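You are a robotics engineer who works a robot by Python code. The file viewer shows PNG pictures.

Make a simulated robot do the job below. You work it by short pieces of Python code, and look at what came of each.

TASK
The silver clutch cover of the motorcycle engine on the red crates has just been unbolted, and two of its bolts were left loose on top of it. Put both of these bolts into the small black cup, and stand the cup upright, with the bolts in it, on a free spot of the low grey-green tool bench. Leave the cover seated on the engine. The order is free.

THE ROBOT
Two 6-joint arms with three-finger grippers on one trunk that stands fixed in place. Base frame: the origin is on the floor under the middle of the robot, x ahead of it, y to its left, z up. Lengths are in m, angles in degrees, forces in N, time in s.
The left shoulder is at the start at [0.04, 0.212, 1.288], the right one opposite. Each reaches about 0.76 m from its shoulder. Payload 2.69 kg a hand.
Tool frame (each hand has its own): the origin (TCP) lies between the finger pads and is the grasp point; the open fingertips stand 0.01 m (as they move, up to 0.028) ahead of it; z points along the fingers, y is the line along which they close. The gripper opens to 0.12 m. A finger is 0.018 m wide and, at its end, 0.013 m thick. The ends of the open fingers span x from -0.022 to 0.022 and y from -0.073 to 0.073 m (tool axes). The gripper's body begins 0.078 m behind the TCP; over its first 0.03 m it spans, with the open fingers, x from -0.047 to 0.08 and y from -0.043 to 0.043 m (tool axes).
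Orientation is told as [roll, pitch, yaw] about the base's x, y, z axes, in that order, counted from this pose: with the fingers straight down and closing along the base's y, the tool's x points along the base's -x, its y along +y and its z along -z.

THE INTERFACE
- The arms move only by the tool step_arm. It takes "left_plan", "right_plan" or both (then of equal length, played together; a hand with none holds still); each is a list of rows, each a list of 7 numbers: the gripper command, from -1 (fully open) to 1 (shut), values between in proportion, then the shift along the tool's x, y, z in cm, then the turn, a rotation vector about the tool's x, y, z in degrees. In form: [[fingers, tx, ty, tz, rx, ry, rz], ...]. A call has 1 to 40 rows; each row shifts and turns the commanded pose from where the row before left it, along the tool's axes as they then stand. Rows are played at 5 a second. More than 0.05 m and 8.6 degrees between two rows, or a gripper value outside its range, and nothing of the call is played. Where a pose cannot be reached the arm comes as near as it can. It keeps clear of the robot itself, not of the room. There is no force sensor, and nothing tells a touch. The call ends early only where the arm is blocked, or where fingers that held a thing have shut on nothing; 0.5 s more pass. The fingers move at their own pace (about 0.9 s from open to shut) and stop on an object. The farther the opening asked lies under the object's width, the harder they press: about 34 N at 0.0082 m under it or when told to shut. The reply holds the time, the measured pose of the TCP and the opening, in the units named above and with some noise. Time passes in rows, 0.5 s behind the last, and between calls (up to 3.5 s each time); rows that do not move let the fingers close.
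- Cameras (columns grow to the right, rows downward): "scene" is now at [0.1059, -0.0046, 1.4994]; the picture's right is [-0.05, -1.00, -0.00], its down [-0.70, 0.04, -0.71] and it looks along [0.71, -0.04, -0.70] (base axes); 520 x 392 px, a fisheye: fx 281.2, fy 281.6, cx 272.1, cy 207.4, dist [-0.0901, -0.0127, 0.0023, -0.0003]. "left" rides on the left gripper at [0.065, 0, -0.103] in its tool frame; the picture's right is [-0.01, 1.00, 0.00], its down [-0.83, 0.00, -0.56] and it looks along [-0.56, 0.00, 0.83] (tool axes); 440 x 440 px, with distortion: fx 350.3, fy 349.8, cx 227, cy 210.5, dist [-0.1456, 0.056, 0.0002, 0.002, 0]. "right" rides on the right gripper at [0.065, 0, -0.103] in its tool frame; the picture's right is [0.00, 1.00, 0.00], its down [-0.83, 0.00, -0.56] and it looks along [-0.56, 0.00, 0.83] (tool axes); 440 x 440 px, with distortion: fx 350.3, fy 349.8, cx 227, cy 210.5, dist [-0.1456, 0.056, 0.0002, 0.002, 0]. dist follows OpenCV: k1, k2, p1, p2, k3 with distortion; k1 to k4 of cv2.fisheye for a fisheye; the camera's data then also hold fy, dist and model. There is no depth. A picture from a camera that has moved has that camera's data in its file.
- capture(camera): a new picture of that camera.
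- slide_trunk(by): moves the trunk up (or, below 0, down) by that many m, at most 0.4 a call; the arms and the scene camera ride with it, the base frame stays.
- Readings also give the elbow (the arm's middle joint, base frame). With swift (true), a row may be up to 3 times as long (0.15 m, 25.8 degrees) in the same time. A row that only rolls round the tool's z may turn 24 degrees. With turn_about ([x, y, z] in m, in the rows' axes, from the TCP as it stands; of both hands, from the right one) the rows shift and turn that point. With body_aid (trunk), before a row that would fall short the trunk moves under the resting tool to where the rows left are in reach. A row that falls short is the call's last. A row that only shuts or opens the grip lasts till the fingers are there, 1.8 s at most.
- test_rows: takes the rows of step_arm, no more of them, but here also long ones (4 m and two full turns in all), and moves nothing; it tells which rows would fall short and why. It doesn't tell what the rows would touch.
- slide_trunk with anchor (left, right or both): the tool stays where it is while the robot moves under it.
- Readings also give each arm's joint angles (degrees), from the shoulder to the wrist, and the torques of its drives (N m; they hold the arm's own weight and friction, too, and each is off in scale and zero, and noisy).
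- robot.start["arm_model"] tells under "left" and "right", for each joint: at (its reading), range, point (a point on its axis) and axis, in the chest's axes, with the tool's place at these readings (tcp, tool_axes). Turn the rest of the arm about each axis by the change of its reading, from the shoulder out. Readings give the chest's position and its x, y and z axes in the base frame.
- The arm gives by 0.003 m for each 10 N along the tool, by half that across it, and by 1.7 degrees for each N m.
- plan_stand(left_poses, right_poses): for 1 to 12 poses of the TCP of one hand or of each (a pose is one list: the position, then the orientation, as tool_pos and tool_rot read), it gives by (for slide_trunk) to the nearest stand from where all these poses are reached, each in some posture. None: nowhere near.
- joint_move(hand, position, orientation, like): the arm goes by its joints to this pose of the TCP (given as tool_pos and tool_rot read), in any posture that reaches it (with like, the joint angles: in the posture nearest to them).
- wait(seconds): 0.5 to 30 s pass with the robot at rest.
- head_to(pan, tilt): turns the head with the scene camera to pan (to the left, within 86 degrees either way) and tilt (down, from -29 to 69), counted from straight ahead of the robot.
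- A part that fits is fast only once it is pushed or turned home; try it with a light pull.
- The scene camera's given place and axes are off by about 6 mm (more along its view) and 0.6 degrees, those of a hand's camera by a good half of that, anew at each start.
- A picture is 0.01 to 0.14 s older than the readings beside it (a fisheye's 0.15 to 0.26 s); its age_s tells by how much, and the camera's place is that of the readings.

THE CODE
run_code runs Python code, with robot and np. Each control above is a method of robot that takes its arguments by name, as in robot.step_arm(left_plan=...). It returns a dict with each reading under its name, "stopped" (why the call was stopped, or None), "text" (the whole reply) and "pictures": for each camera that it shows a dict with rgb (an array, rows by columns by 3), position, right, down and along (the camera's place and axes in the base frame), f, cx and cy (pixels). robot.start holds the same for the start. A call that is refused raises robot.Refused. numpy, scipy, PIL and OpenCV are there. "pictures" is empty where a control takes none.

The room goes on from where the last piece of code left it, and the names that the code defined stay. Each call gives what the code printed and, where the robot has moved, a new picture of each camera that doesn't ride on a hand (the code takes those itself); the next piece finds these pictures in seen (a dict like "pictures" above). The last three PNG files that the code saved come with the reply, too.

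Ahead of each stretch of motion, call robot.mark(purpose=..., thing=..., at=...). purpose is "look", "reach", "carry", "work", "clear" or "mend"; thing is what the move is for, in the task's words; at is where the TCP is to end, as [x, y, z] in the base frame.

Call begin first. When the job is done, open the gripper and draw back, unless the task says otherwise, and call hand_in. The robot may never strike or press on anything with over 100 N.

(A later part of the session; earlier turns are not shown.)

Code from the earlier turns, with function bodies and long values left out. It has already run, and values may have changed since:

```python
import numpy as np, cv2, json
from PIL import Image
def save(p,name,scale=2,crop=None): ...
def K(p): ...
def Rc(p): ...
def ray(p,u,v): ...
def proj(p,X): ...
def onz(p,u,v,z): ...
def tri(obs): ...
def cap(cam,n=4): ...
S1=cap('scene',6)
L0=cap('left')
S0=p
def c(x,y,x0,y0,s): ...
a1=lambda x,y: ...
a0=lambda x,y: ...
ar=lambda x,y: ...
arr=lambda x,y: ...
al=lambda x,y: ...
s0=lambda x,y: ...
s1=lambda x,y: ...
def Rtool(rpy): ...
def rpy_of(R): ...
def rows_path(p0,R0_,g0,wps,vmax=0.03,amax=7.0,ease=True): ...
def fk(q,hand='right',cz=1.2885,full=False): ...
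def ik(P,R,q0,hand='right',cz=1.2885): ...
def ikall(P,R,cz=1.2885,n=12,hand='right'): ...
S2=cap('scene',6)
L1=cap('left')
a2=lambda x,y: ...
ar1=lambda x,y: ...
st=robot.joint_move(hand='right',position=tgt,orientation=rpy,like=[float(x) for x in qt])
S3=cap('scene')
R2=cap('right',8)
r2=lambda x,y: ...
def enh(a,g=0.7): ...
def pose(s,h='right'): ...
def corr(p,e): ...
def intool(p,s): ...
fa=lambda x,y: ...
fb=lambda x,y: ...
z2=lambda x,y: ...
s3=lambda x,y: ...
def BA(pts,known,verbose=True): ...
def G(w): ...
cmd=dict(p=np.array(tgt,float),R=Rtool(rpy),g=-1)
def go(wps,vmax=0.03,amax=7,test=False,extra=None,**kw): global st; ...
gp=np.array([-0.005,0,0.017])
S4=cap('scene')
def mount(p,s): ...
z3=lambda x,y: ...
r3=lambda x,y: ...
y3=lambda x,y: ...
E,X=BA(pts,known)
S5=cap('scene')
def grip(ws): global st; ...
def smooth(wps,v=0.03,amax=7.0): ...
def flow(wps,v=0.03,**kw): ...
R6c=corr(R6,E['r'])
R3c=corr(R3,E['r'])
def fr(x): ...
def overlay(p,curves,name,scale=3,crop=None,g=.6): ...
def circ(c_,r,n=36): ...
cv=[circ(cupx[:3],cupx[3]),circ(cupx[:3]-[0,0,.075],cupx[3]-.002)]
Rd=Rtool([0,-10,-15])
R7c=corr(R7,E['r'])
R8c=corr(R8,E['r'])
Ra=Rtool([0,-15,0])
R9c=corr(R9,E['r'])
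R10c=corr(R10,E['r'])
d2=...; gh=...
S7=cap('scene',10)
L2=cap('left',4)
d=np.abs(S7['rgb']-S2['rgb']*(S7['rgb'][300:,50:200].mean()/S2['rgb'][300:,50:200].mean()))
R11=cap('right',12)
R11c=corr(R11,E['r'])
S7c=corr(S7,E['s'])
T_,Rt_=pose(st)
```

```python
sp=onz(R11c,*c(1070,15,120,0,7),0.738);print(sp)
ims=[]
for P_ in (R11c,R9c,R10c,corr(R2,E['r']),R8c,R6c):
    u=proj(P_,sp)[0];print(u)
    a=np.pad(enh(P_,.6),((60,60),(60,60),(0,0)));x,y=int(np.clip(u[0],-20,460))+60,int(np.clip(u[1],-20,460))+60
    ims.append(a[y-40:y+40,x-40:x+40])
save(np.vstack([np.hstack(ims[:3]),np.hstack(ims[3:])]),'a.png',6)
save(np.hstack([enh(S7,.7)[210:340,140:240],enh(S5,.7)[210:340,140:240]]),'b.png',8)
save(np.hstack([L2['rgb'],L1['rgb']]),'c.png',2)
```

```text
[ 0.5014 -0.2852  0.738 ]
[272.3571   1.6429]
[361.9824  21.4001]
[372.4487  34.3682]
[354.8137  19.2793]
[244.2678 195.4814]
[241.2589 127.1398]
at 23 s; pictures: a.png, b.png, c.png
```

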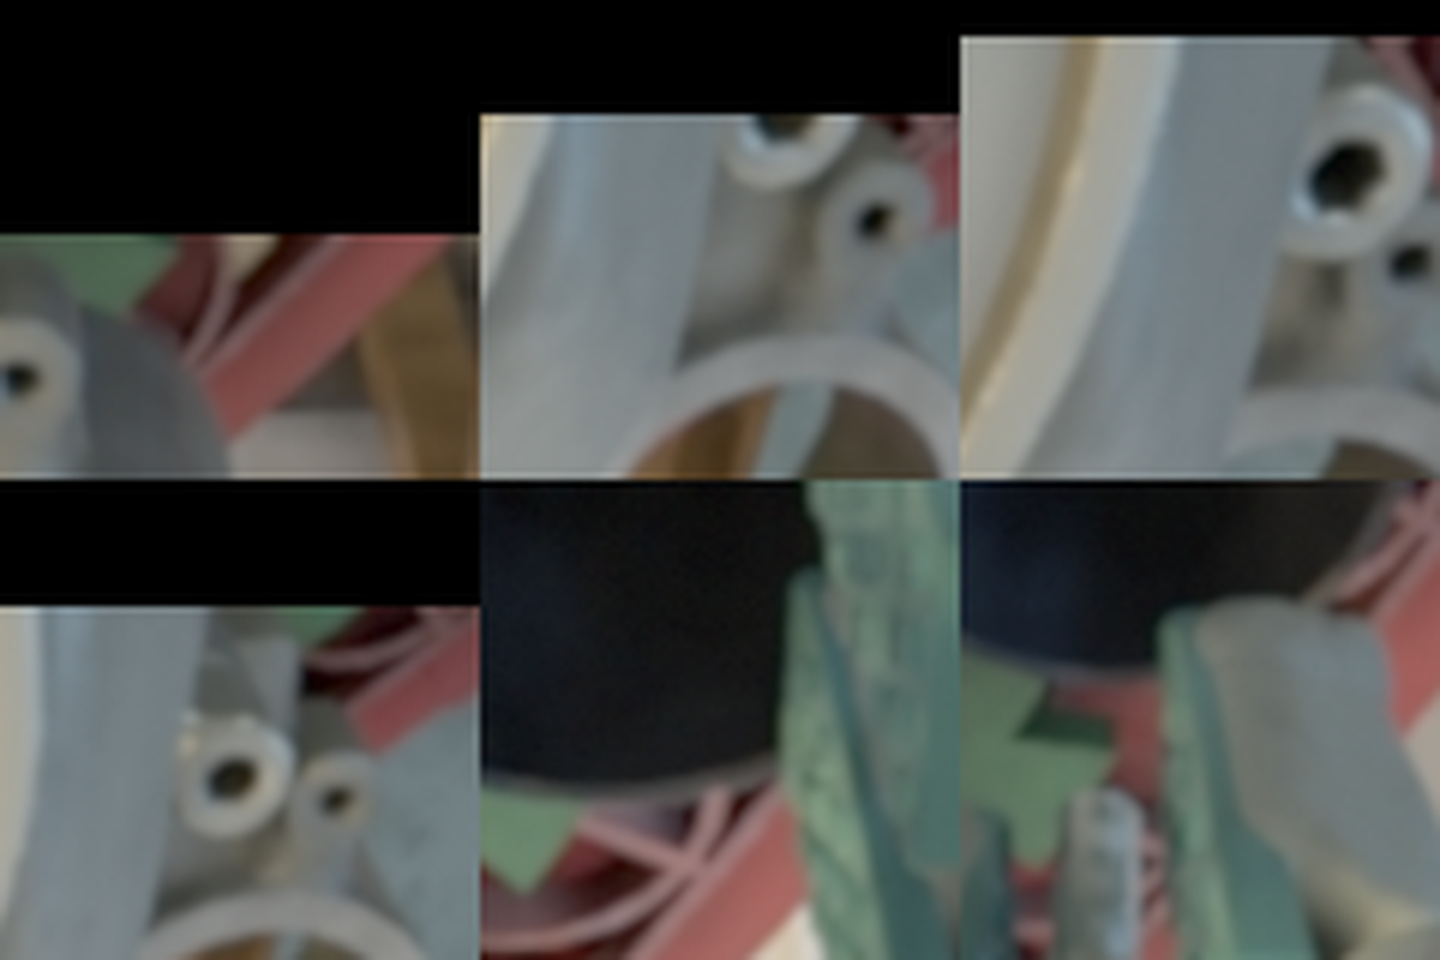

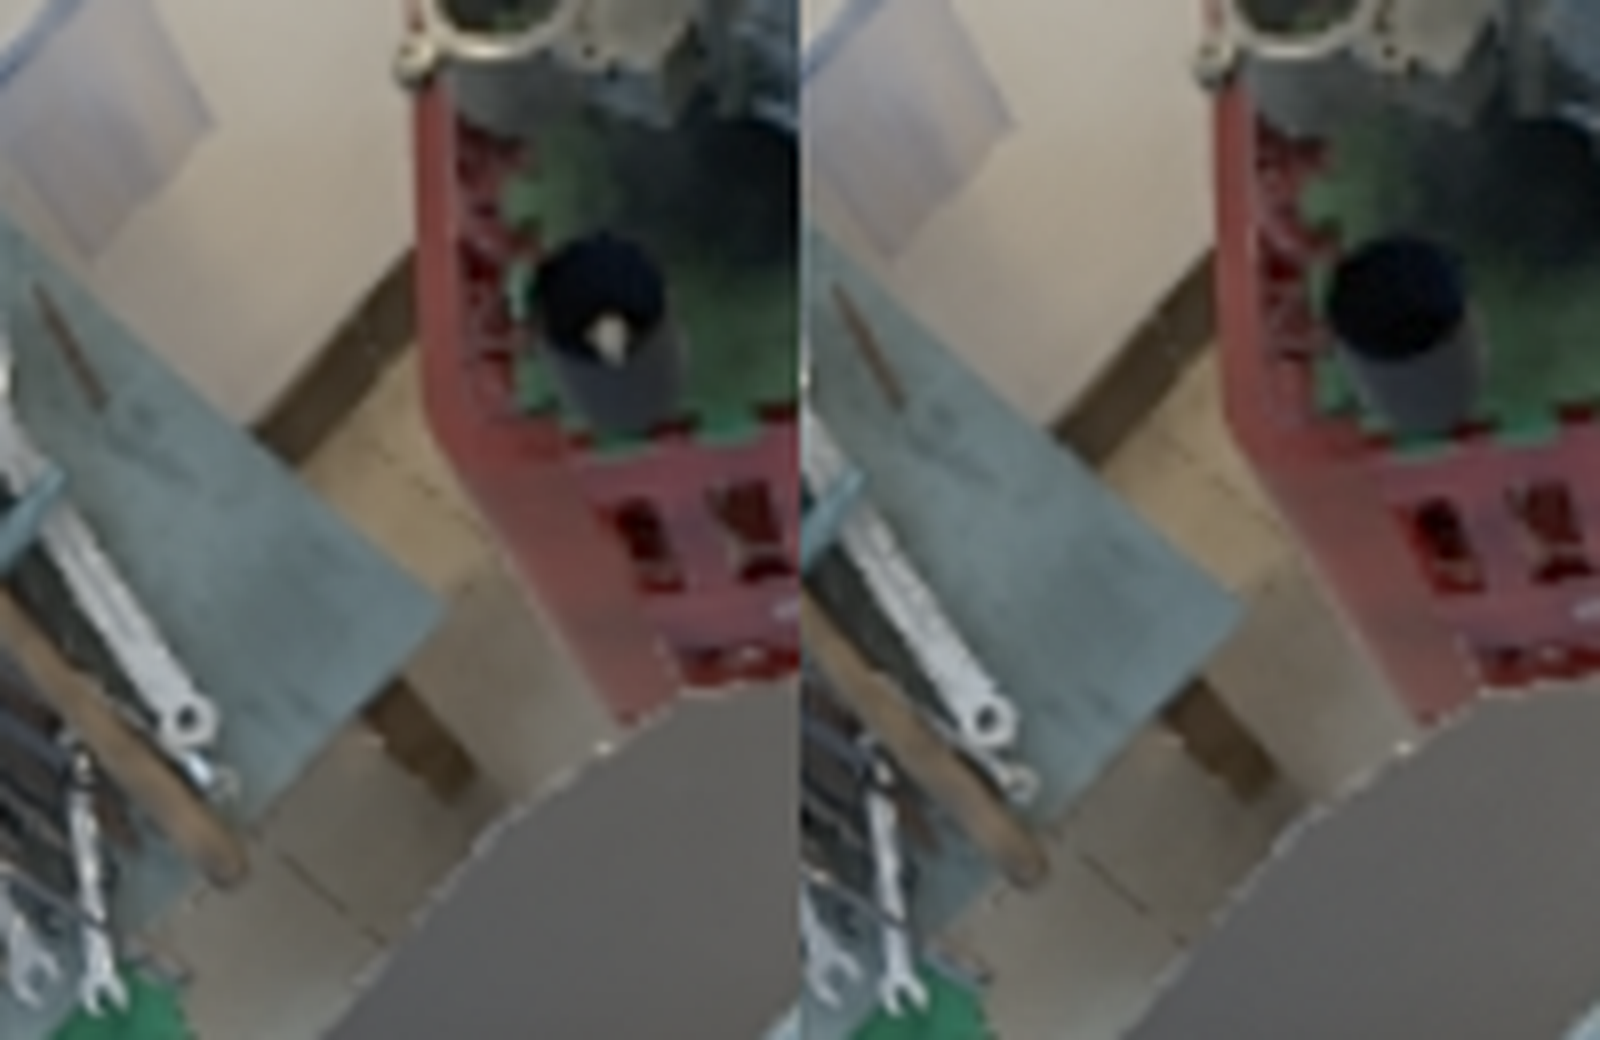

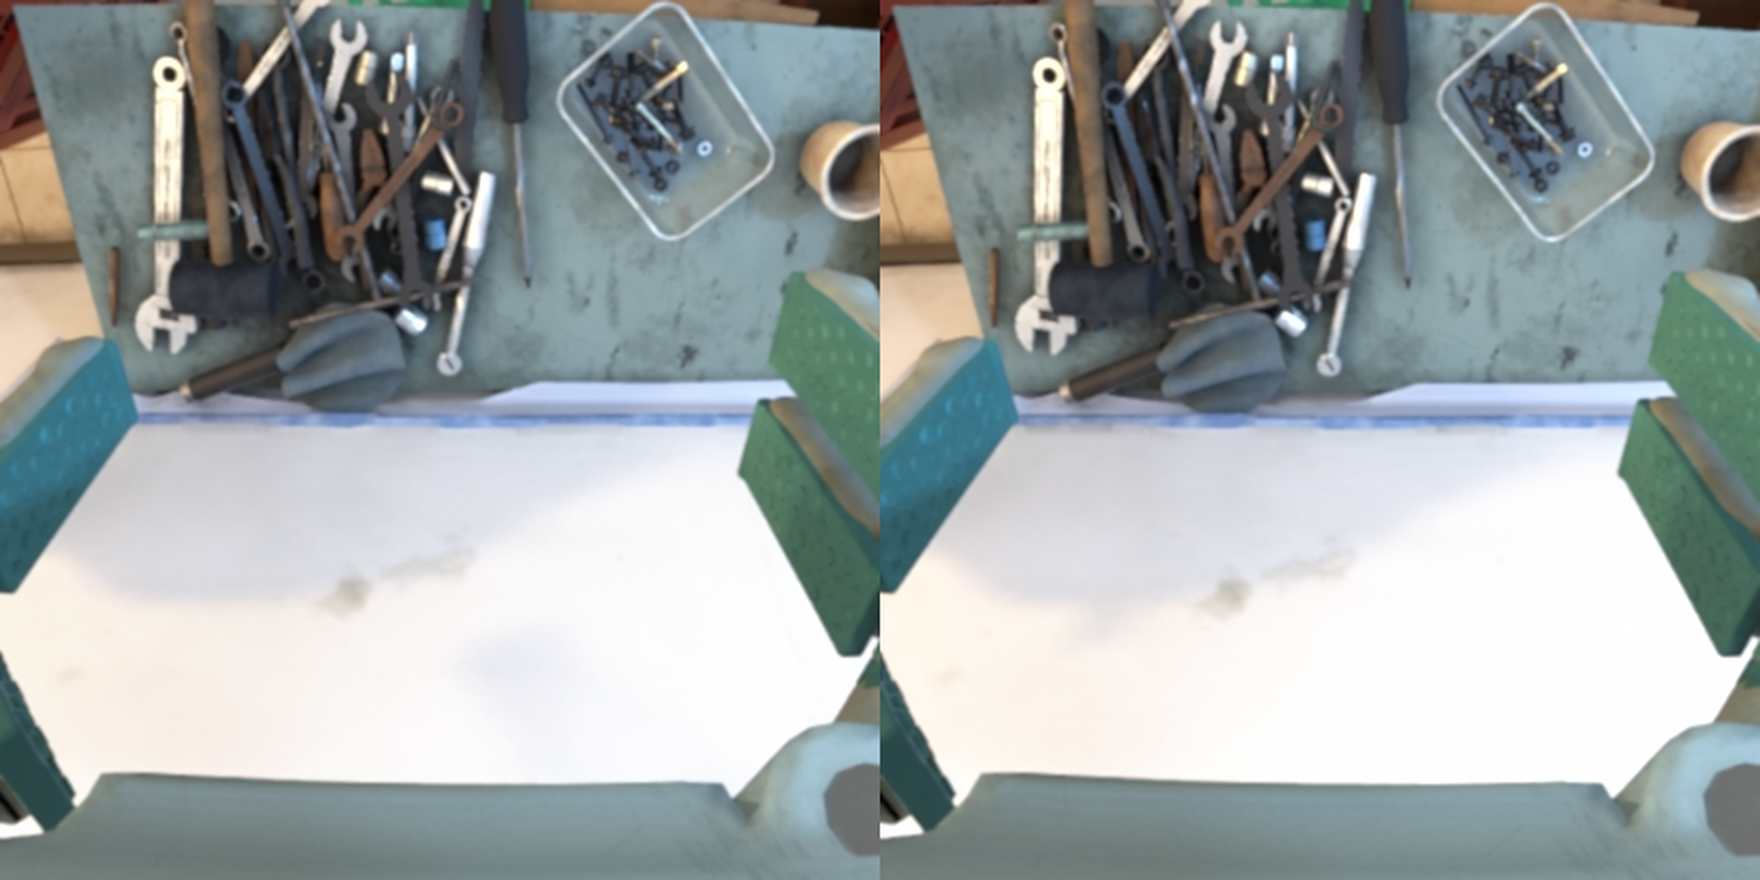

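```python
ims=[enh(S_,.6)[228:272,196:236] for S_ in (S7,S5,S4,S3)]
Image.fromarray(np.vstack([np.hstack(ims[:2]),np.hstack(ims[2:])]).astype(np.uint8)).resize((80*15,88*15),Image.BICUBIC).save('a.png')
print(onz(S7c,204.5,245.5,0.748))
q=np.array(st['right_joint angles'])
for P in ([0.43,-0.26,0.96],[0.44,-0.25,0.93],[0.43,-0.26,0.90]):
  for rp in ([0,0,-30],[0,0,-60],[0,-10,-60],[10,0,-60],[10,0,-80]):
    qq,e=ik(np.array(P),Rtool(rp),q,cz=1.3634);print(P,rp,Rtool(rp)[:,2],qq.round(0),round(e,4))
```

```text
[ 0.4744 -0.279   0.748 ]
[0.43, -0.26, 0.96] [0, 0, -30] [ 0.  0. -1.] [  27.    8.    0.   84.    8. -111.   29.] 0.0
[0.43, -0.26, 0.96] [0, 0, -60] [ 0.  0. -1.] [  27.    8.    0.   84.    8. -111.   59.] 0.0
[0.43, -0.26, 0.96] [0, -10, -60] [ 0.0868 -0.1504 -0.9848] [  23.    3.    0.   91.   -6. -109.   57.] 0.0
[0.43, -0.26, 0.96] [10, 0, -60] [ 0.1504  0.0868 -0.9848] [  21.   13.    0.   93.   18. -105.   62.] 0.0
[0.43, -0.26, 0.96] [10, 0, -80] [ 0.171   0.0302 -0.9848] [  20.   11.    0.   95.   13. -105.   82.] 0.0
[0.44, -0.25, 0.93] [0, 0, -30] [ 0.  0. -1.] [  28.    6.    0.   76.    5. -104.   29.] 0.0
[0.44, -0.25, 0.93] [0, 0, -60] [ 0.  0. -1.] [  28.    6.    0.   76.    5. -104.   59.] 0.0
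[0.44, -0.25, 0.93] [0, -10, -60] [ 0.0868 -0.1504 -0.9848] [  24.    1.    0.   82.   -8. -101.   58.] 0.0
[0.44, -0.25, 0.93] [10, 0, -60] [ 0.1504  0.0868 -0.9848] [ 21.  10.   0.  85.  15. -98.  60.] 0.0
[0.44, -0.25, 0.93] [10, 0, -80] [ 0.171   0.0302 -0.9848] [ 20.   8.   0.  87.  10. -98.  80.] 0.0
[0.43, -0.26, 0.9] [0, 0, -30] [ 0.  0. -1.] [ 26.   7.   0.  73.   7. -98.  28.] 0.0
[0.43, -0.26, 0.9] [0, 0, -60] [ 0.  0. -1.] [ 26.   7.   0.  73.   7. -98.  58.] 0.0
[0.43, -0.26, 0.9] [0, -10, -60] [ 0.0868 -0.1504 -0.9848] [ 21.   2.   0.  79.  -6. -95.  58.] 0.0
[0.43, -0.26, 0.9] [10, 0, -60] [ 0.1504  0.0868 -0.9848] [ 19.  11.   0.  82.  16. -92.  59.] 0.0
[0.43, -0.26, 0.9] [10, 0, -80] [ 0.171   0.0302 -0.9848] [ 17.   9.   0.  84.  11. -92.  79.] 0.0
at 23 s; pictures: a.png
```

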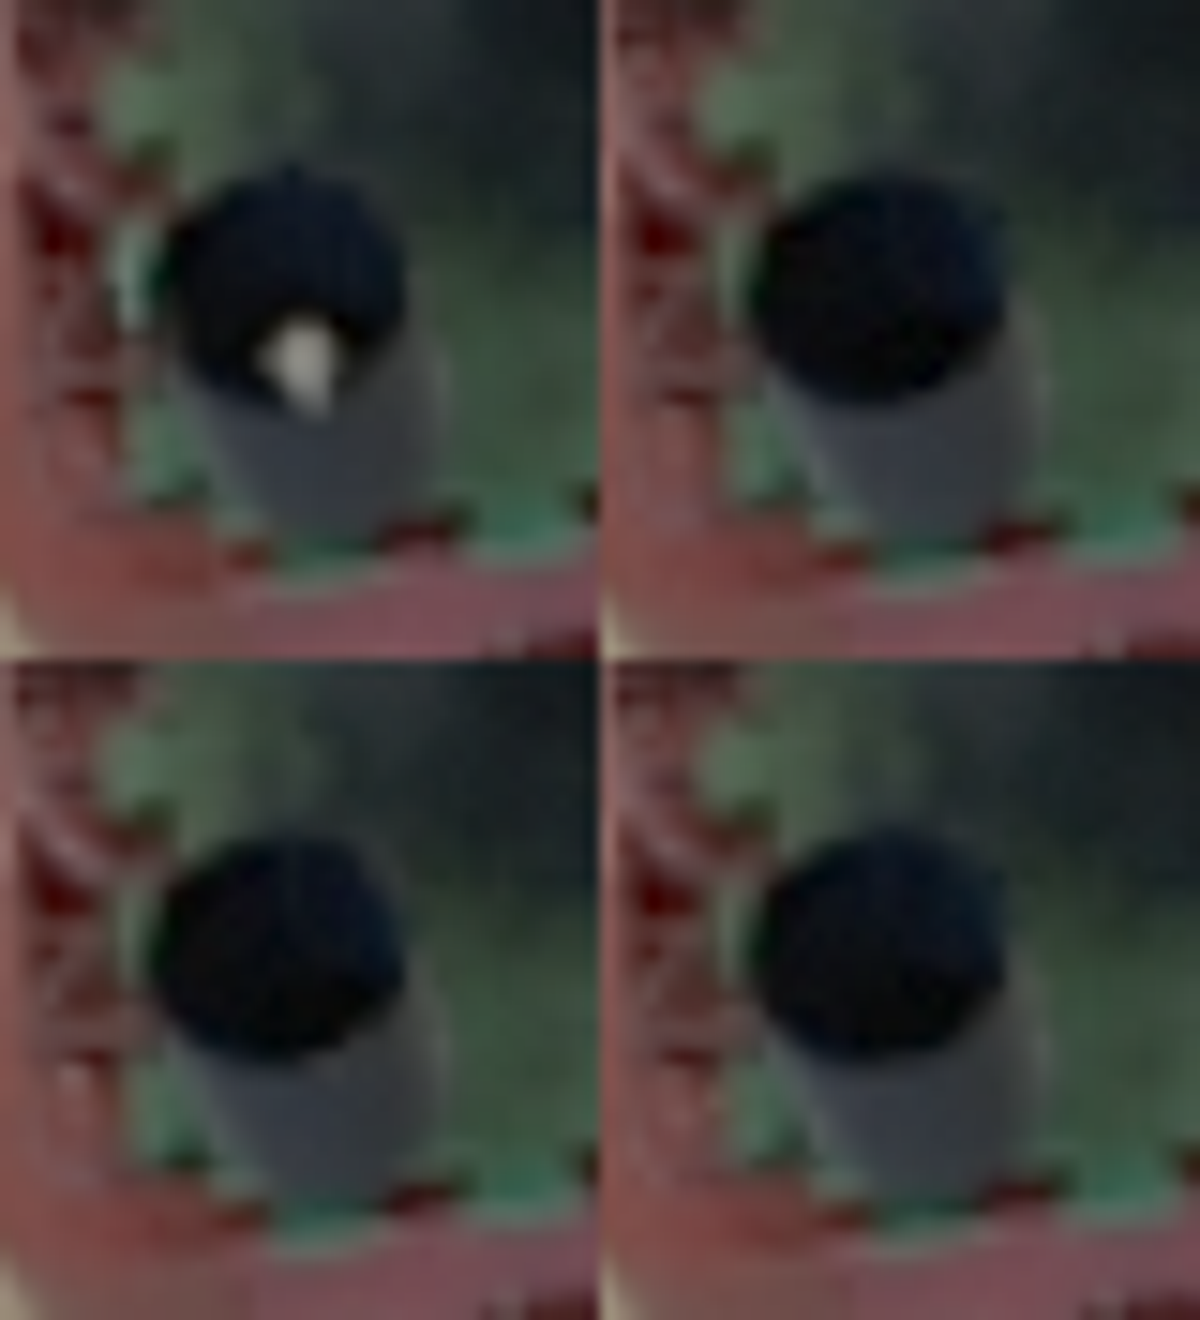

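```python
robot.mark(purpose='mend',thing='find the dropped second bolt',at=[0.425,-0.255,0.935])
flow([([0.41,-0.275,1.015],Rtool([0,-20,-22]),gh),([0.425,-0.255,0.935],Rtool([0,-5,-55]),gh)],0.03)
R12=cap('right',8);st12=st;mount(R12,st);R12c=corr(R12,E['r']);S8=cap('scene',8);S8['cam']='s'
save(enh(R12,.55),'a.png',3);save(enh(S8,.7),'b.png',7,(150,125,335,295))
```

```text
10 stopped None cmd [ 0.425 -0.255  0.935] [ -0.  -5. -55.] meas [0.4263, -0.2544, 0.9354] [0.2, -5.3, -54.9] 0.0049 [22.8, 4.5, 0.0, 86.1, 0.1, -105.7, 53.4] [-0.0002, -0.0004, 1.3634]
at 26 s; pictures: scene, a.png, b.png
```

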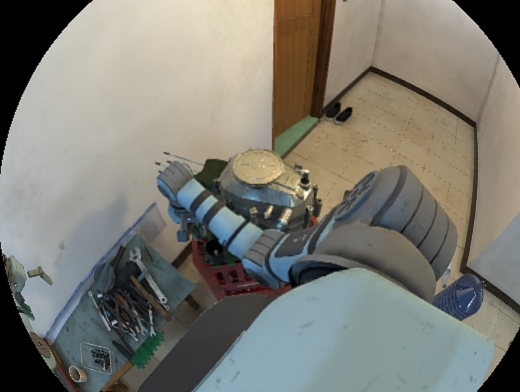

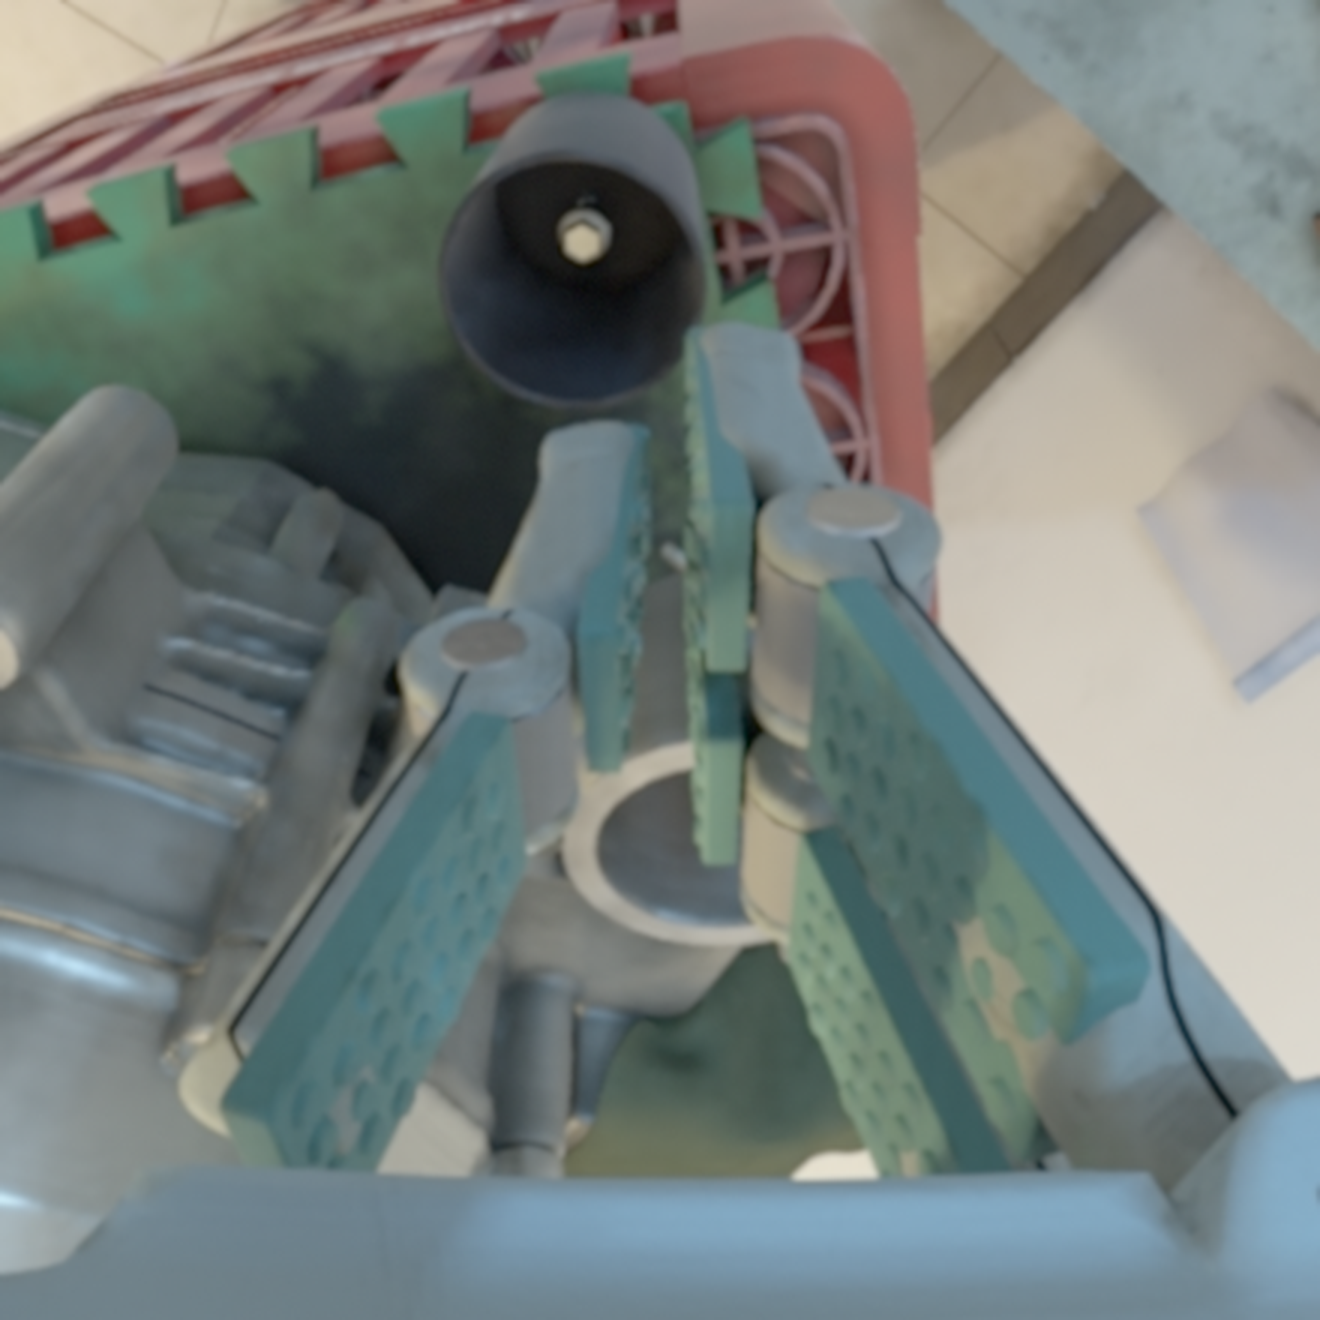

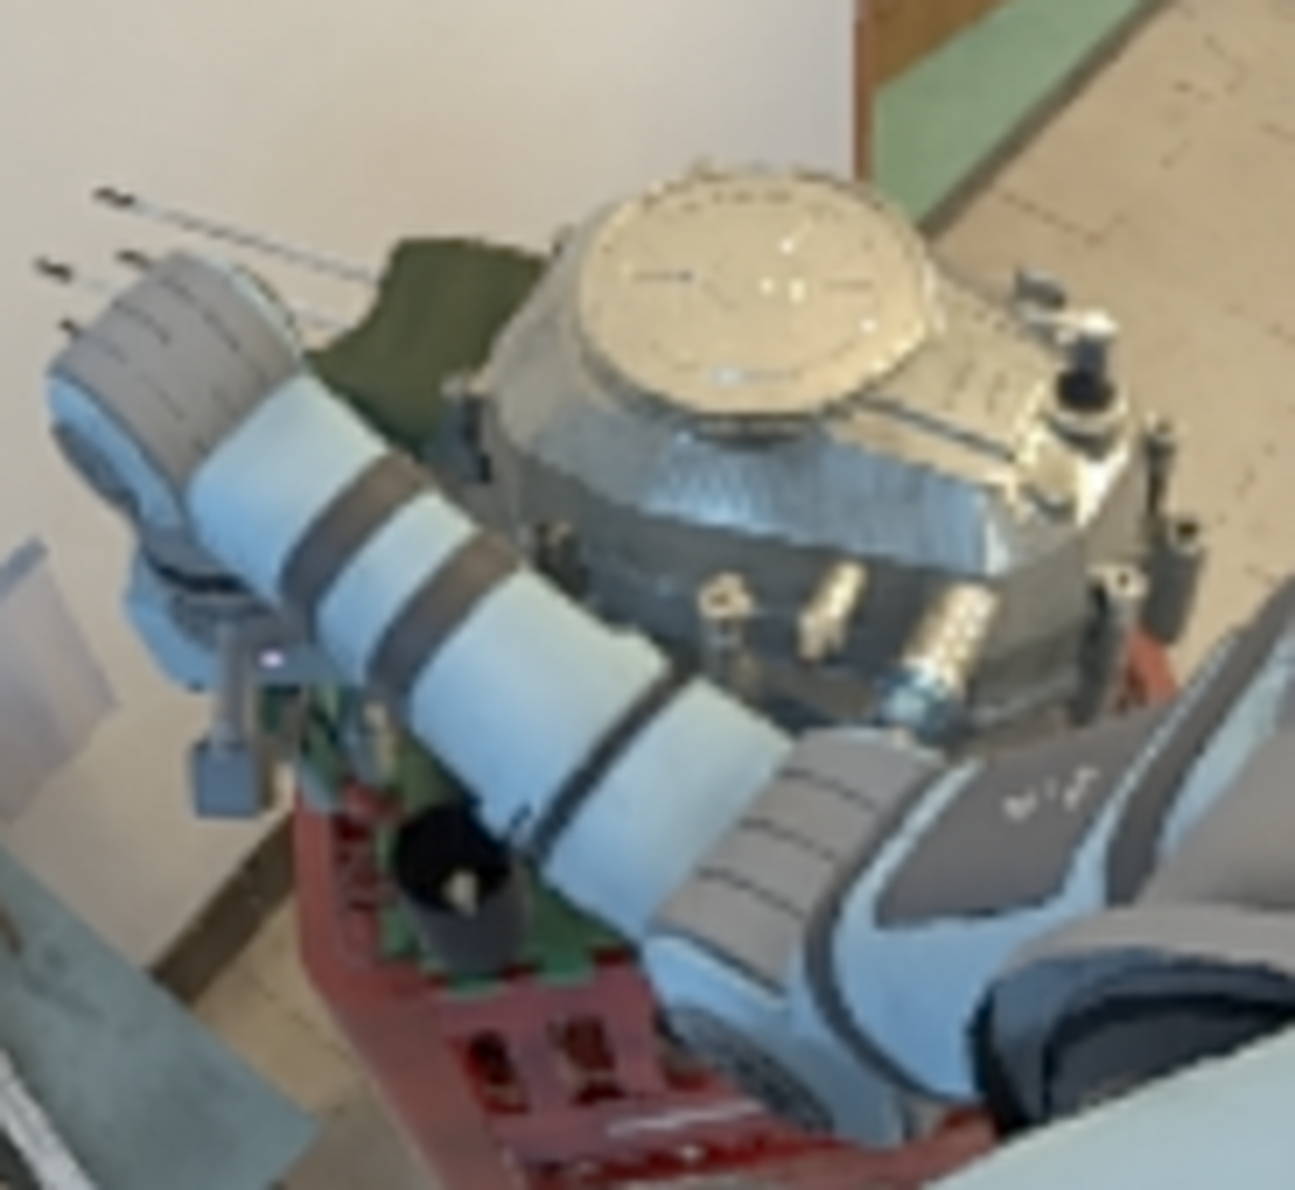

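```python
save(enh(R12,.5),'a.png',16,(200,160,250,210))
print(onz(R12c,*c(666,548,0,0,3),0.748),onz(R12c,*c(684,564,0,0,3),0.748))
r11=lambda x,y:(R11c,)+c(x,y,0,0,3);r12=lambda x,y:(R12c,)+c(x,y,0,0,3);r8=lambda x,y:(R8c,)+c(x,y,0,0,3);r6=lambda x,y:(R6c,)+c(x,y,0,0,3)
print('mat tooth',tri([r12(750,120),r8(893,312)]),tri([r12(628,56),r8(848,160)]),tri([r12(537,78),r8(725,88)]),tri([r12(468,90),r8(636,36)]))
for xy in [(915,110),(925,350),(937,610),(850,40),(760,220),(775,285),(710,300)]: print(xy,onz(*r12(*xy),0.738))
ring=X['ring']
cs=[circ(ring,0.033),circ(ring-[0,0,.06],0.033),circ(ring-[0,0,.075],0.033)]
overlay(R12c,cs,'b.png',2);overlay(R8c,cs,'c.png',2)
```

```text
[ 0.4942 -0.3571  0.748 ] [ 0.5027 -0.359   0.748 ]
mat tooth (array([ 0.4383, -0.2372,  0.7361]), [0.0007, 0.0007]) (array([ 0.4027, -0.2412,  0.743 ]), [0.0007, 0.0007]) (array([ 0.3866, -0.2598,  0.7371]), [0.0008, 0.0008]) (array([ 0.3733, -0.272 ,  0.7391]), [0.0005, 0.0005])
(915, 110) [ 0.4718 -0.2102  0.738 ]
(925, 350) [ 0.5203 -0.2595  0.738 ]
(937, 610) [ 0.5915 -0.3297  0.738 ]
(850, 40) [ 0.447 -0.207  0.738]
(760, 220) [ 0.4567 -0.2573  0.738 ]
(775, 285) [ 0.4716 -0.2698  0.738 ]
(710, 300) [ 0.4591 -0.2841  0.738 ]
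at 26 s; pictures: a.png, b.png, c.png
```

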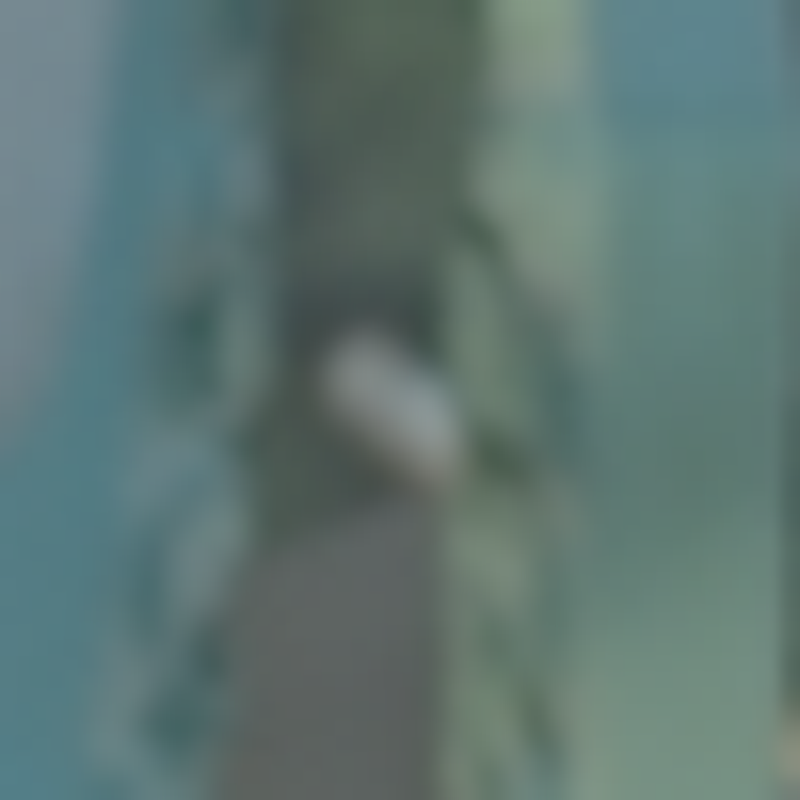

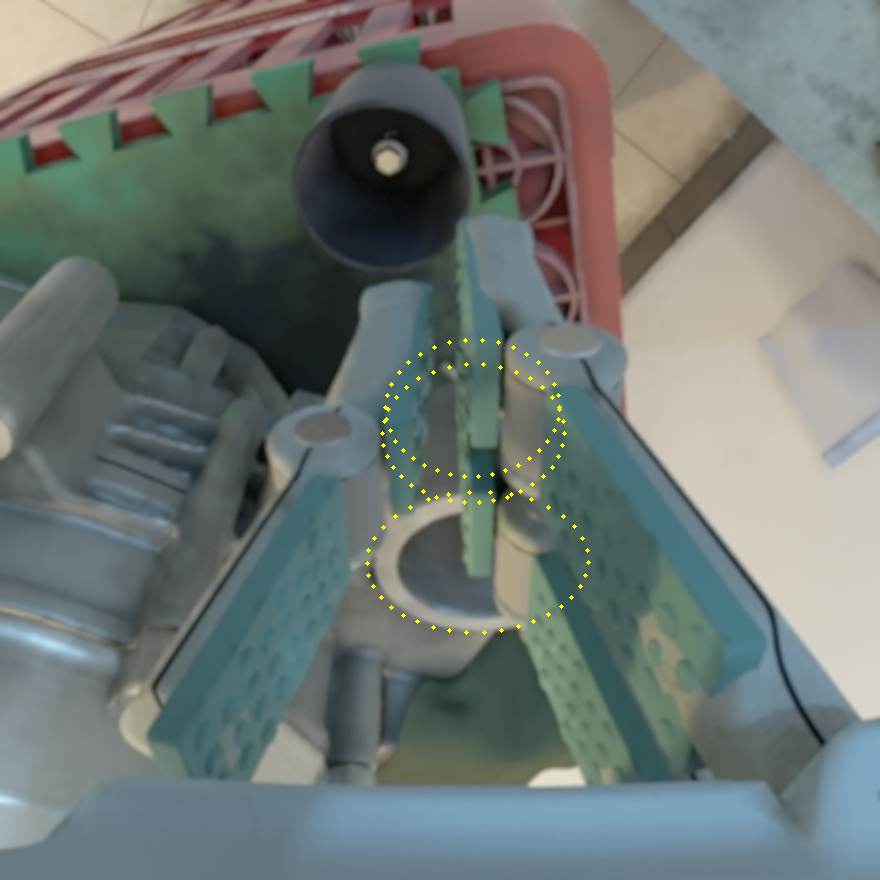

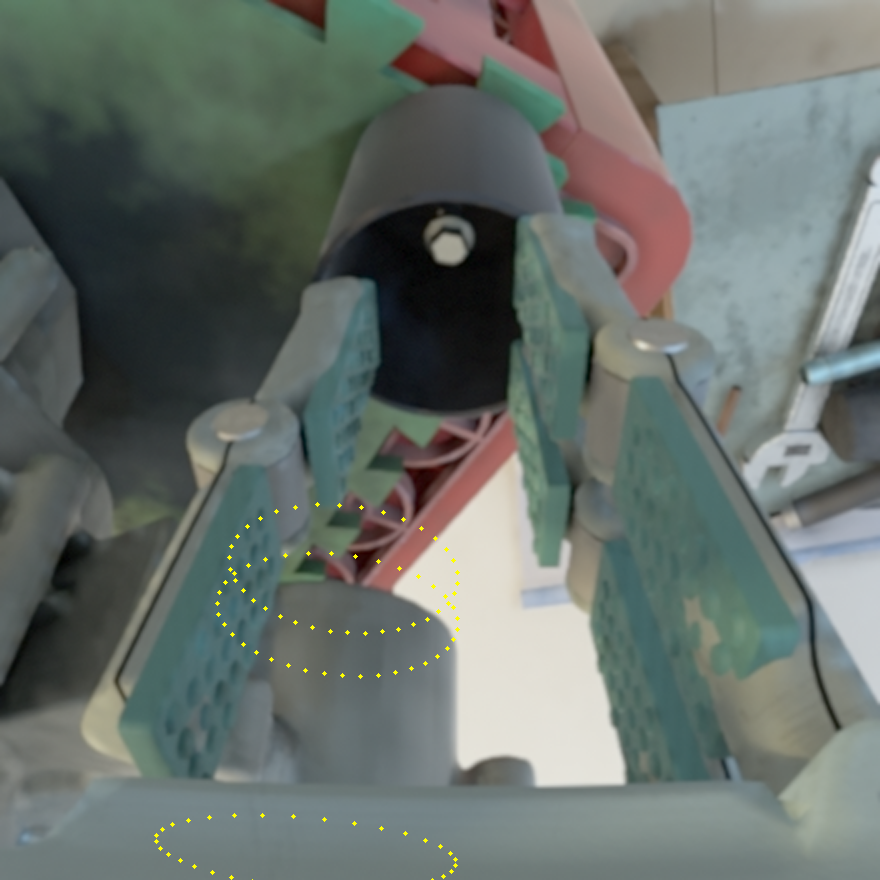

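```python
L1c=corr(L1,E['l']);L0c=corr(L0,E['l']);S0c=corr(S0,E['s']);S1c=corr(S1,E['s']);S8c=corr(S8,E['s'])
l1=lambda x,y:(L1c,)+c(x,y,0,0,2);r7=lambda x,y:(R7c,)+c(x,y,0,0,3);sb=lambda x,y:(S7c,)+c(x,y,140,210,8)
print('corner',tri([r6(951,30),r7(979,165),r8(985,158),l1(14,5),sb(448,603),(S0c,)+c(935,955,0,0,3)]))
print('rod near',tri([r6(1066,430),r7(1101,586),l1(114,248),sb(105,410),r11(1013,186)]))
print('rod far',tri([r6(1026,547),r7(1057,709),l1(114,326),sb(35,287),r11(960,293)]))
print('wr',tri([r6(1282,112),l1(169,74),sb(188,717),(R3c,)+c(448,876,365,0,10)]))
for xy in [(951,30),(975,300),(1000,635),(1150,0),(1245,120),(1205,270),(1155,405),(1066,430)]: print(xy,onz(*r6(*xy),0.54))
q=np.array(st['right_joint angles'])
for cz in (1.2,1.1,1.0):
  for rp in ([0,-25,-30],[0,-25,0],[0,-25,15],[0,-30,0]):
    qq,e=ik(np.array([0.565,-0.118,0.595]),Rtool(rp),[20,0,0,60,0,-60,0],cz=cz);q2,e2=ik(np.array([0.415,-0.276,0.86]),Rtool(rp),[20,0,0,60,0,-60,0],cz=cz);print(cz,rp,qq.round(0),round(e,4),q2.round(0),round(e2,4))
```

```text
corner (array([ 0.4955, -0.1797,  0.5285]), [0.0003, 0.0014, 0.0015, 0.0021, 0.0039, 0.0014])
rod near (array([ 0.7205, -0.1373,  0.5349]), [0.0003, 0.001, 0.0005, 0.0013, 0.0006])
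rod far (array([ 0.809 , -0.1612,  0.5348]), [0.0009, 0.0023, 0.0011, 0.0005, 0.0008])
wr (array([ 0.5571, -0.0433,  0.542 ]), [0.0006, 0.0009, 0.0022, 0.0016])
(951, 30) [ 0.491  -0.1817  0.54  ]
(975, 300) [ 0.6224 -0.1822  0.54  ]
(1000, 635) [ 0.8824 -0.1821  0.54  ]
(1150, 0) [ 0.4975 -0.1013  0.54  ]
(1245, 120) [ 0.5582 -0.0578  0.54  ]
(1205, 270) [ 0.6316 -0.0699  0.54  ]
(1155, 405) [ 0.7107 -0.0904  0.54  ]
(1066, 430) [ 0.7165 -0.1387  0.54  ]
1.2 [0, -25, -30] [ 40. -11.   0.  12. -37. -30.  62.] 0.0726 [  14.    5.    0.  117.   -8. -109.   26.] 0.0
1.2 [0, -25, 0] [ 40.  -8.   0.  12. -16. -23.  16.] 0.0608 [  11.   19.    0.  119.   19. -103.    9.] 0.0
1.2 [0, -25, 15] [ 40.  -7.   0.  12.  -0. -23. -12.] 0.0602 [ 11.  25.   0. 117.  31. -99.  -2.] 0.0
1.2 [0, -30, 0] [ 38.  -8.   0.  12. -21. -18.  21.] 0.0567 [  7.  20.   0. 122.  18. -97.  10.] 0.0
1.1 [0, -25, -30] [ 49. -14.   0.  12. -34. -44.  60.] 0.0181 [  20.   -5.    0.  127.  -27. -115.   13.] 0.0413
1.1 [0, -25, 0] [ 49. -10.   0.  12. -15. -37.  16.] 0.0021 [  22.   29.    0.  128.   36. -115.   21.] 0.0171
1.1 [0, -25, 15] [ 49.  -7.   0.  12.  -1. -37. -10.] 0.0012 [  24.   32.    0.  124.   44. -115.    9.] 0.0051
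1.1 [0, -30, 0] [ 40. -10.   0.  29. -16. -40.  14.] 0.0 [  20.   27.    0.  131.   31. -115.   20.] 0.0064
1.0 [0, -25, -30] [ 43. -17.   0.  48. -29. -73.  44.] 0.0 [  34.  -23.    0.  131.  -58. -115.  -10.] 0.0719
1.0 [0, -25, 0] [ 37. -12.   0.  61. -13. -73.   6.] 0.0 [  34.   45.    0.  130.   61. -115.   36.] 0.0425
1.0 [0, -25, 15] [ 37.  -9.   0.  62.  -3. -74. -11.] 0.0 [  36.   45.    0.  127.   66. -115.   22.] 0.03
1.0 [0, -30, 0] [ 32. -13.   0.  66. -14. -69.   6.] 0.0 [  34.   44.    0.  133.   57. -115.   35.] 0.0328
at 26 s; pictures: none, as the robot has not moved
```

```python
Rcup=Rtool([0,-22,-30]);gp2=np.array([0,0,0.010]);cg=np.array([0.415,-0.276,0.793])-Rcup@gp2
robot.mark(purpose='reach',thing='small black cup',at=list(map(float,cg)))
flow([([0.408,-0.255,0.875],Rtool([0,-18,-50]),G(0.085))],0.025)
R13=cap('right',10);st13=st;mount(R13,st);R13c=corr(R13,E['r'])
overlay(R13c,[cv[0]],'a.png',3,g=.55);save(enh(R13,.5),'b.png',8,(160,150,310,280))
```

```text
5 stopped None cmd [ 0.408 -0.255  0.875] [  0. -18. -50.] meas [0.4091, -0.2533, 0.8753] [-0.1, -18.0, -49.9] 0.0849 [11.3, -1.7, 0.0, 86.3, -15.5, -86.1, 49.7] [-0.0003, -0.0006, 1.3634]
at 27 s; pictures: scene, a.png, b.png
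```

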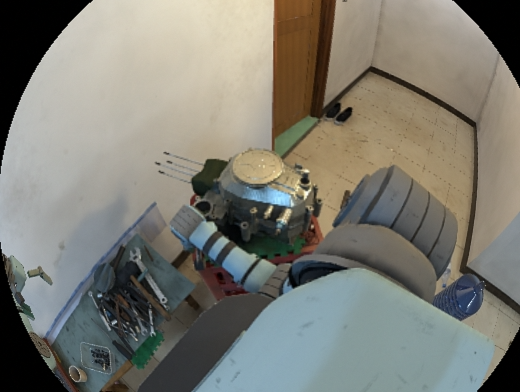

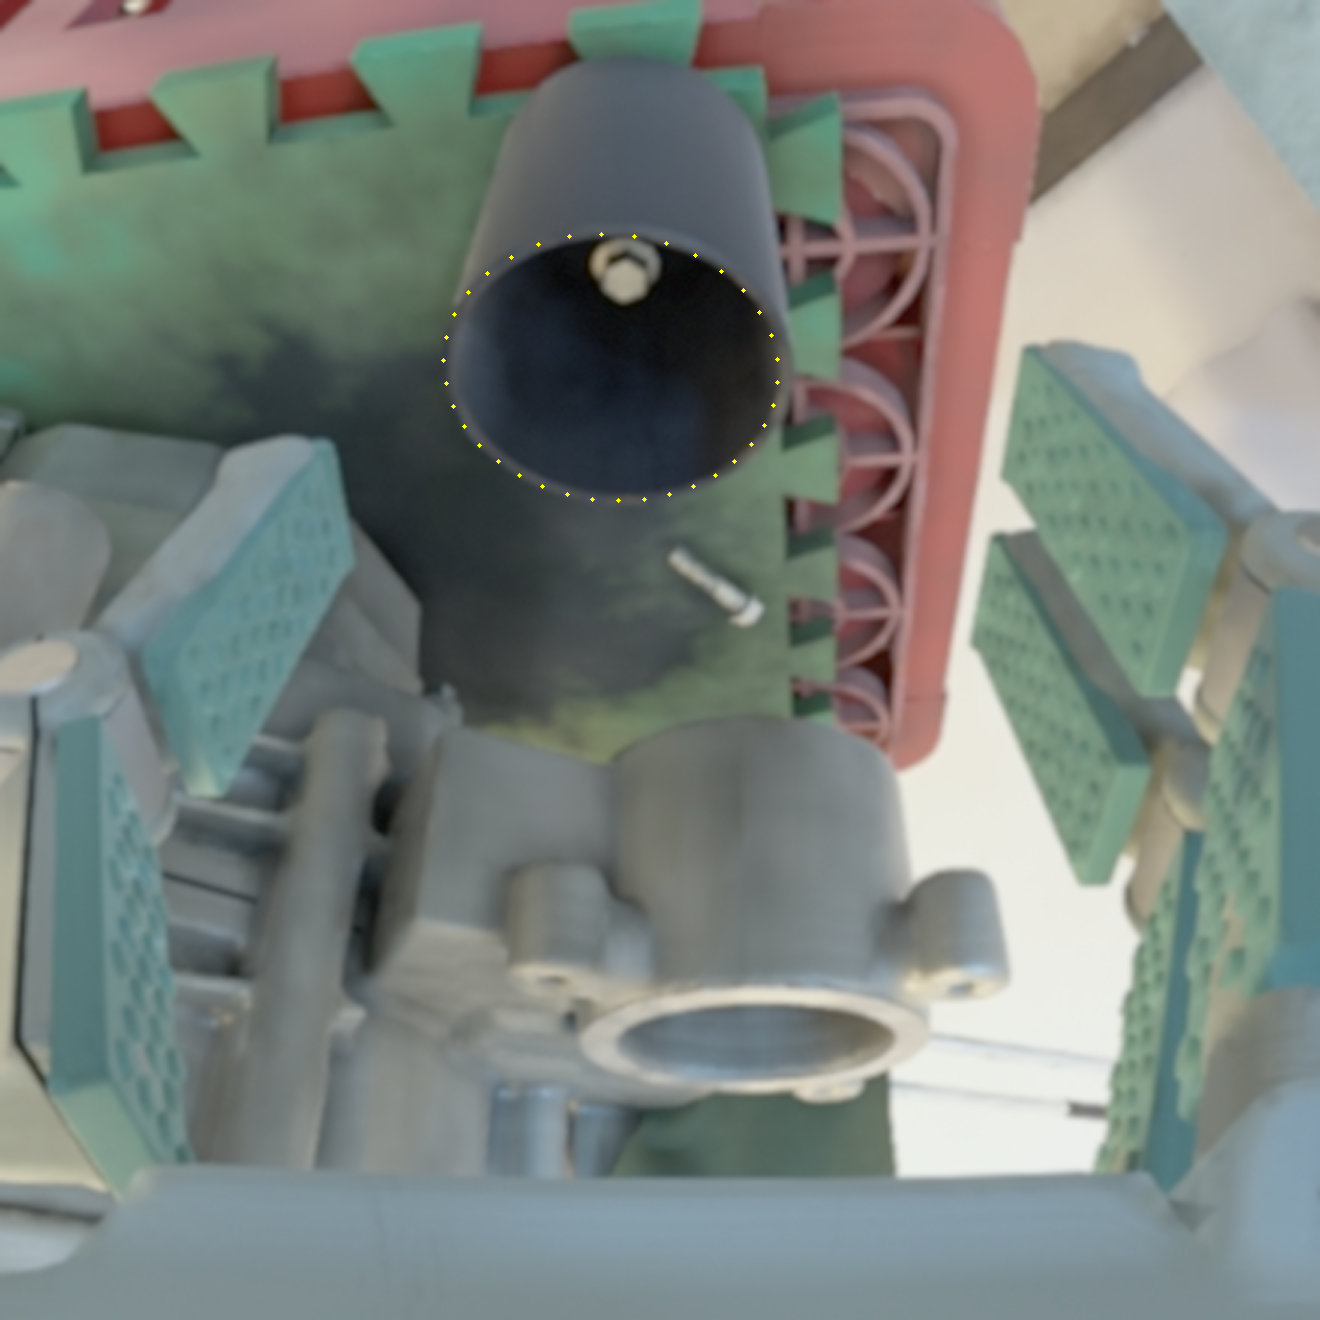

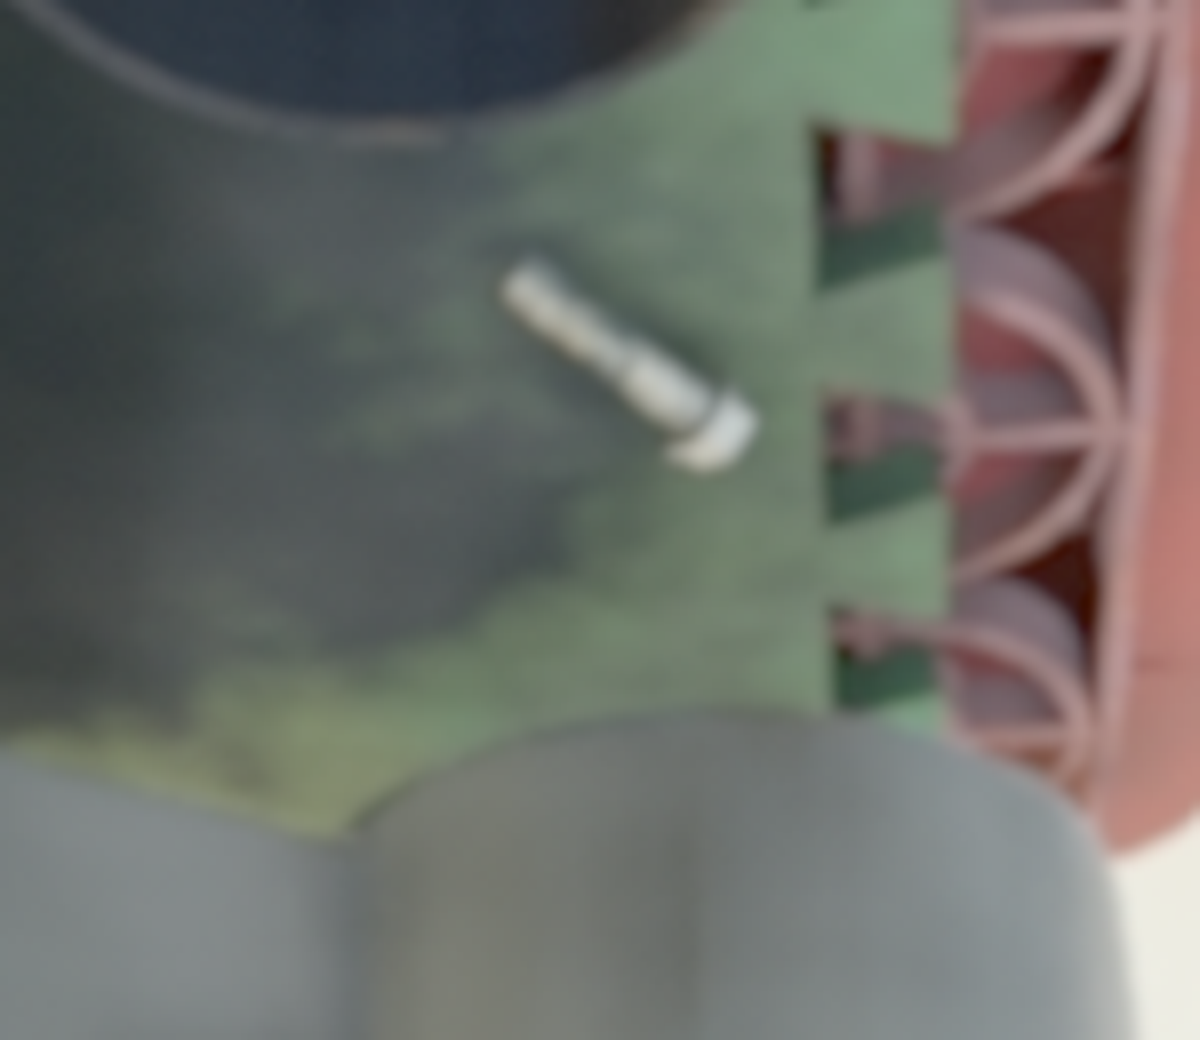

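```python
r13=lambda x,y:(R13c,)+c(x,y,0,0,3)
print('teeth',tri([r12(750,120),r8(893,312),r13(838,96)]),tri([r12(628,56),r8(848,160),r13(702,3)]),tri([r12(468,90),r8(636,36),r13(480,33)]))
print('tip',onz(*r13(674,553),0.742),'head',onz(*r13(752,615),0.745),tri([r13(674,553),r12(666,548)]))
print('ear1',tri([r13(545,980),r11(705,71)]),'ear2',tri([r13(960,988),r11(860,248)]),'ear3',tri([r13(828,1092),r11(652,342)]),'ring',tri([r13(755,1038),r11(706,230)]))
print('block bottom corner',tri([r13(458,728),r6(368,452),r7(250,785)]))
print('block top corner',tri([r13(418,922),r6(326,606)]))
for xy in [(1035,110),(990,400),(945,720),(900,770),(838,500),(838,595),(835,670),(788,500),(790,600),(420,610),(355,520),(200,440)]: print(xy,onz(*r13(*xy),0.735))
flow([(cg+[-0.004,0.004,0.04],Rtool([0,-20,-38]),G(0.085)),(cg+[0.0005,0.0005,0],Rcup,G(0.085))],0.022)
R14=cap('right',6);st14=st;mount(R14,st);R14c=corr(R14,E['r'])
overlay(R14c,[cv[0],circ([.415,-.276,.740],.0275)],'a.png',3,g=.55)
```

```text
teeth (array([ 0.4387, -0.2371,  0.7348]), [0.001, 0.0005, 0.0005]) (array([ 0.4036, -0.2407,  0.7393]), [0.0017, 0.0003, 0.0013]) (array([ 0.3737, -0.2721,  0.7375]), [0.0008, 0.0005, 0.0006])
tip [ 0.4975 -0.3607  0.742 ] head [ 0.5322 -0.3645  0.745 ] (array([ 0.4958, -0.3591,  0.7442]), [0.0003, 0.0003])
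ear1 (array([ 0.4427, -0.3256,  0.8921]), [0.0001, 0.0001]) ear2 (array([ 0.4979, -0.2852,  0.8917]), [0.0007, 0.0007]) ear3 (array([ 0.529 , -0.3457,  0.8918]), [0.0012, 0.0012]) ring (array([ 0.49  , -0.3274,  0.8914]), [0.0011, 0.0011])
block bottom corner (array([ 0.4259, -0.3386,  0.8438]), [0.0011, 0.0014, 0.0015])
block top corner (array([ 0.4231, -0.3348,  0.8845]), [0.0003, 0.0003])
(1035, 110) [ 0.4715 -0.2111  0.735 ]
(990, 400) [ 0.5274 -0.2667  0.735 ]
(945, 720) [ 0.6393 -0.3724  0.735 ]
(900, 770) [ 0.6545 -0.4076  0.735 ]
(838, 500) [ 0.5239 -0.3186  0.735 ]
(838, 595) [ 0.555  -0.3481  0.735 ]
(835, 670) [ 0.584 -0.377  0.735]
(788, 500) [ 0.5129 -0.328   0.735 ]
(790, 600) [ 0.545  -0.3598  0.735 ]
(420, 610) [ 0.456  -0.4415  0.735 ]
(355, 520) [ 0.4199 -0.4164  0.735 ]
(200, 440) [ 0.3707 -0.4151  0.735 ]
6 stopped None cmd [ 0.4123 -0.2736  0.8023] [  0. -22. -30.] meas [0.4125, -0.2717, 0.8024] [-0.2, -21.9, -29.9] 0.0849 [8.7, 2.7, 0.0, 71.1, -9.4, -61.0, 33.1] [-0.0002, -0.0005, 1.3634]
at 29 s; pictures: scene, a.png
```

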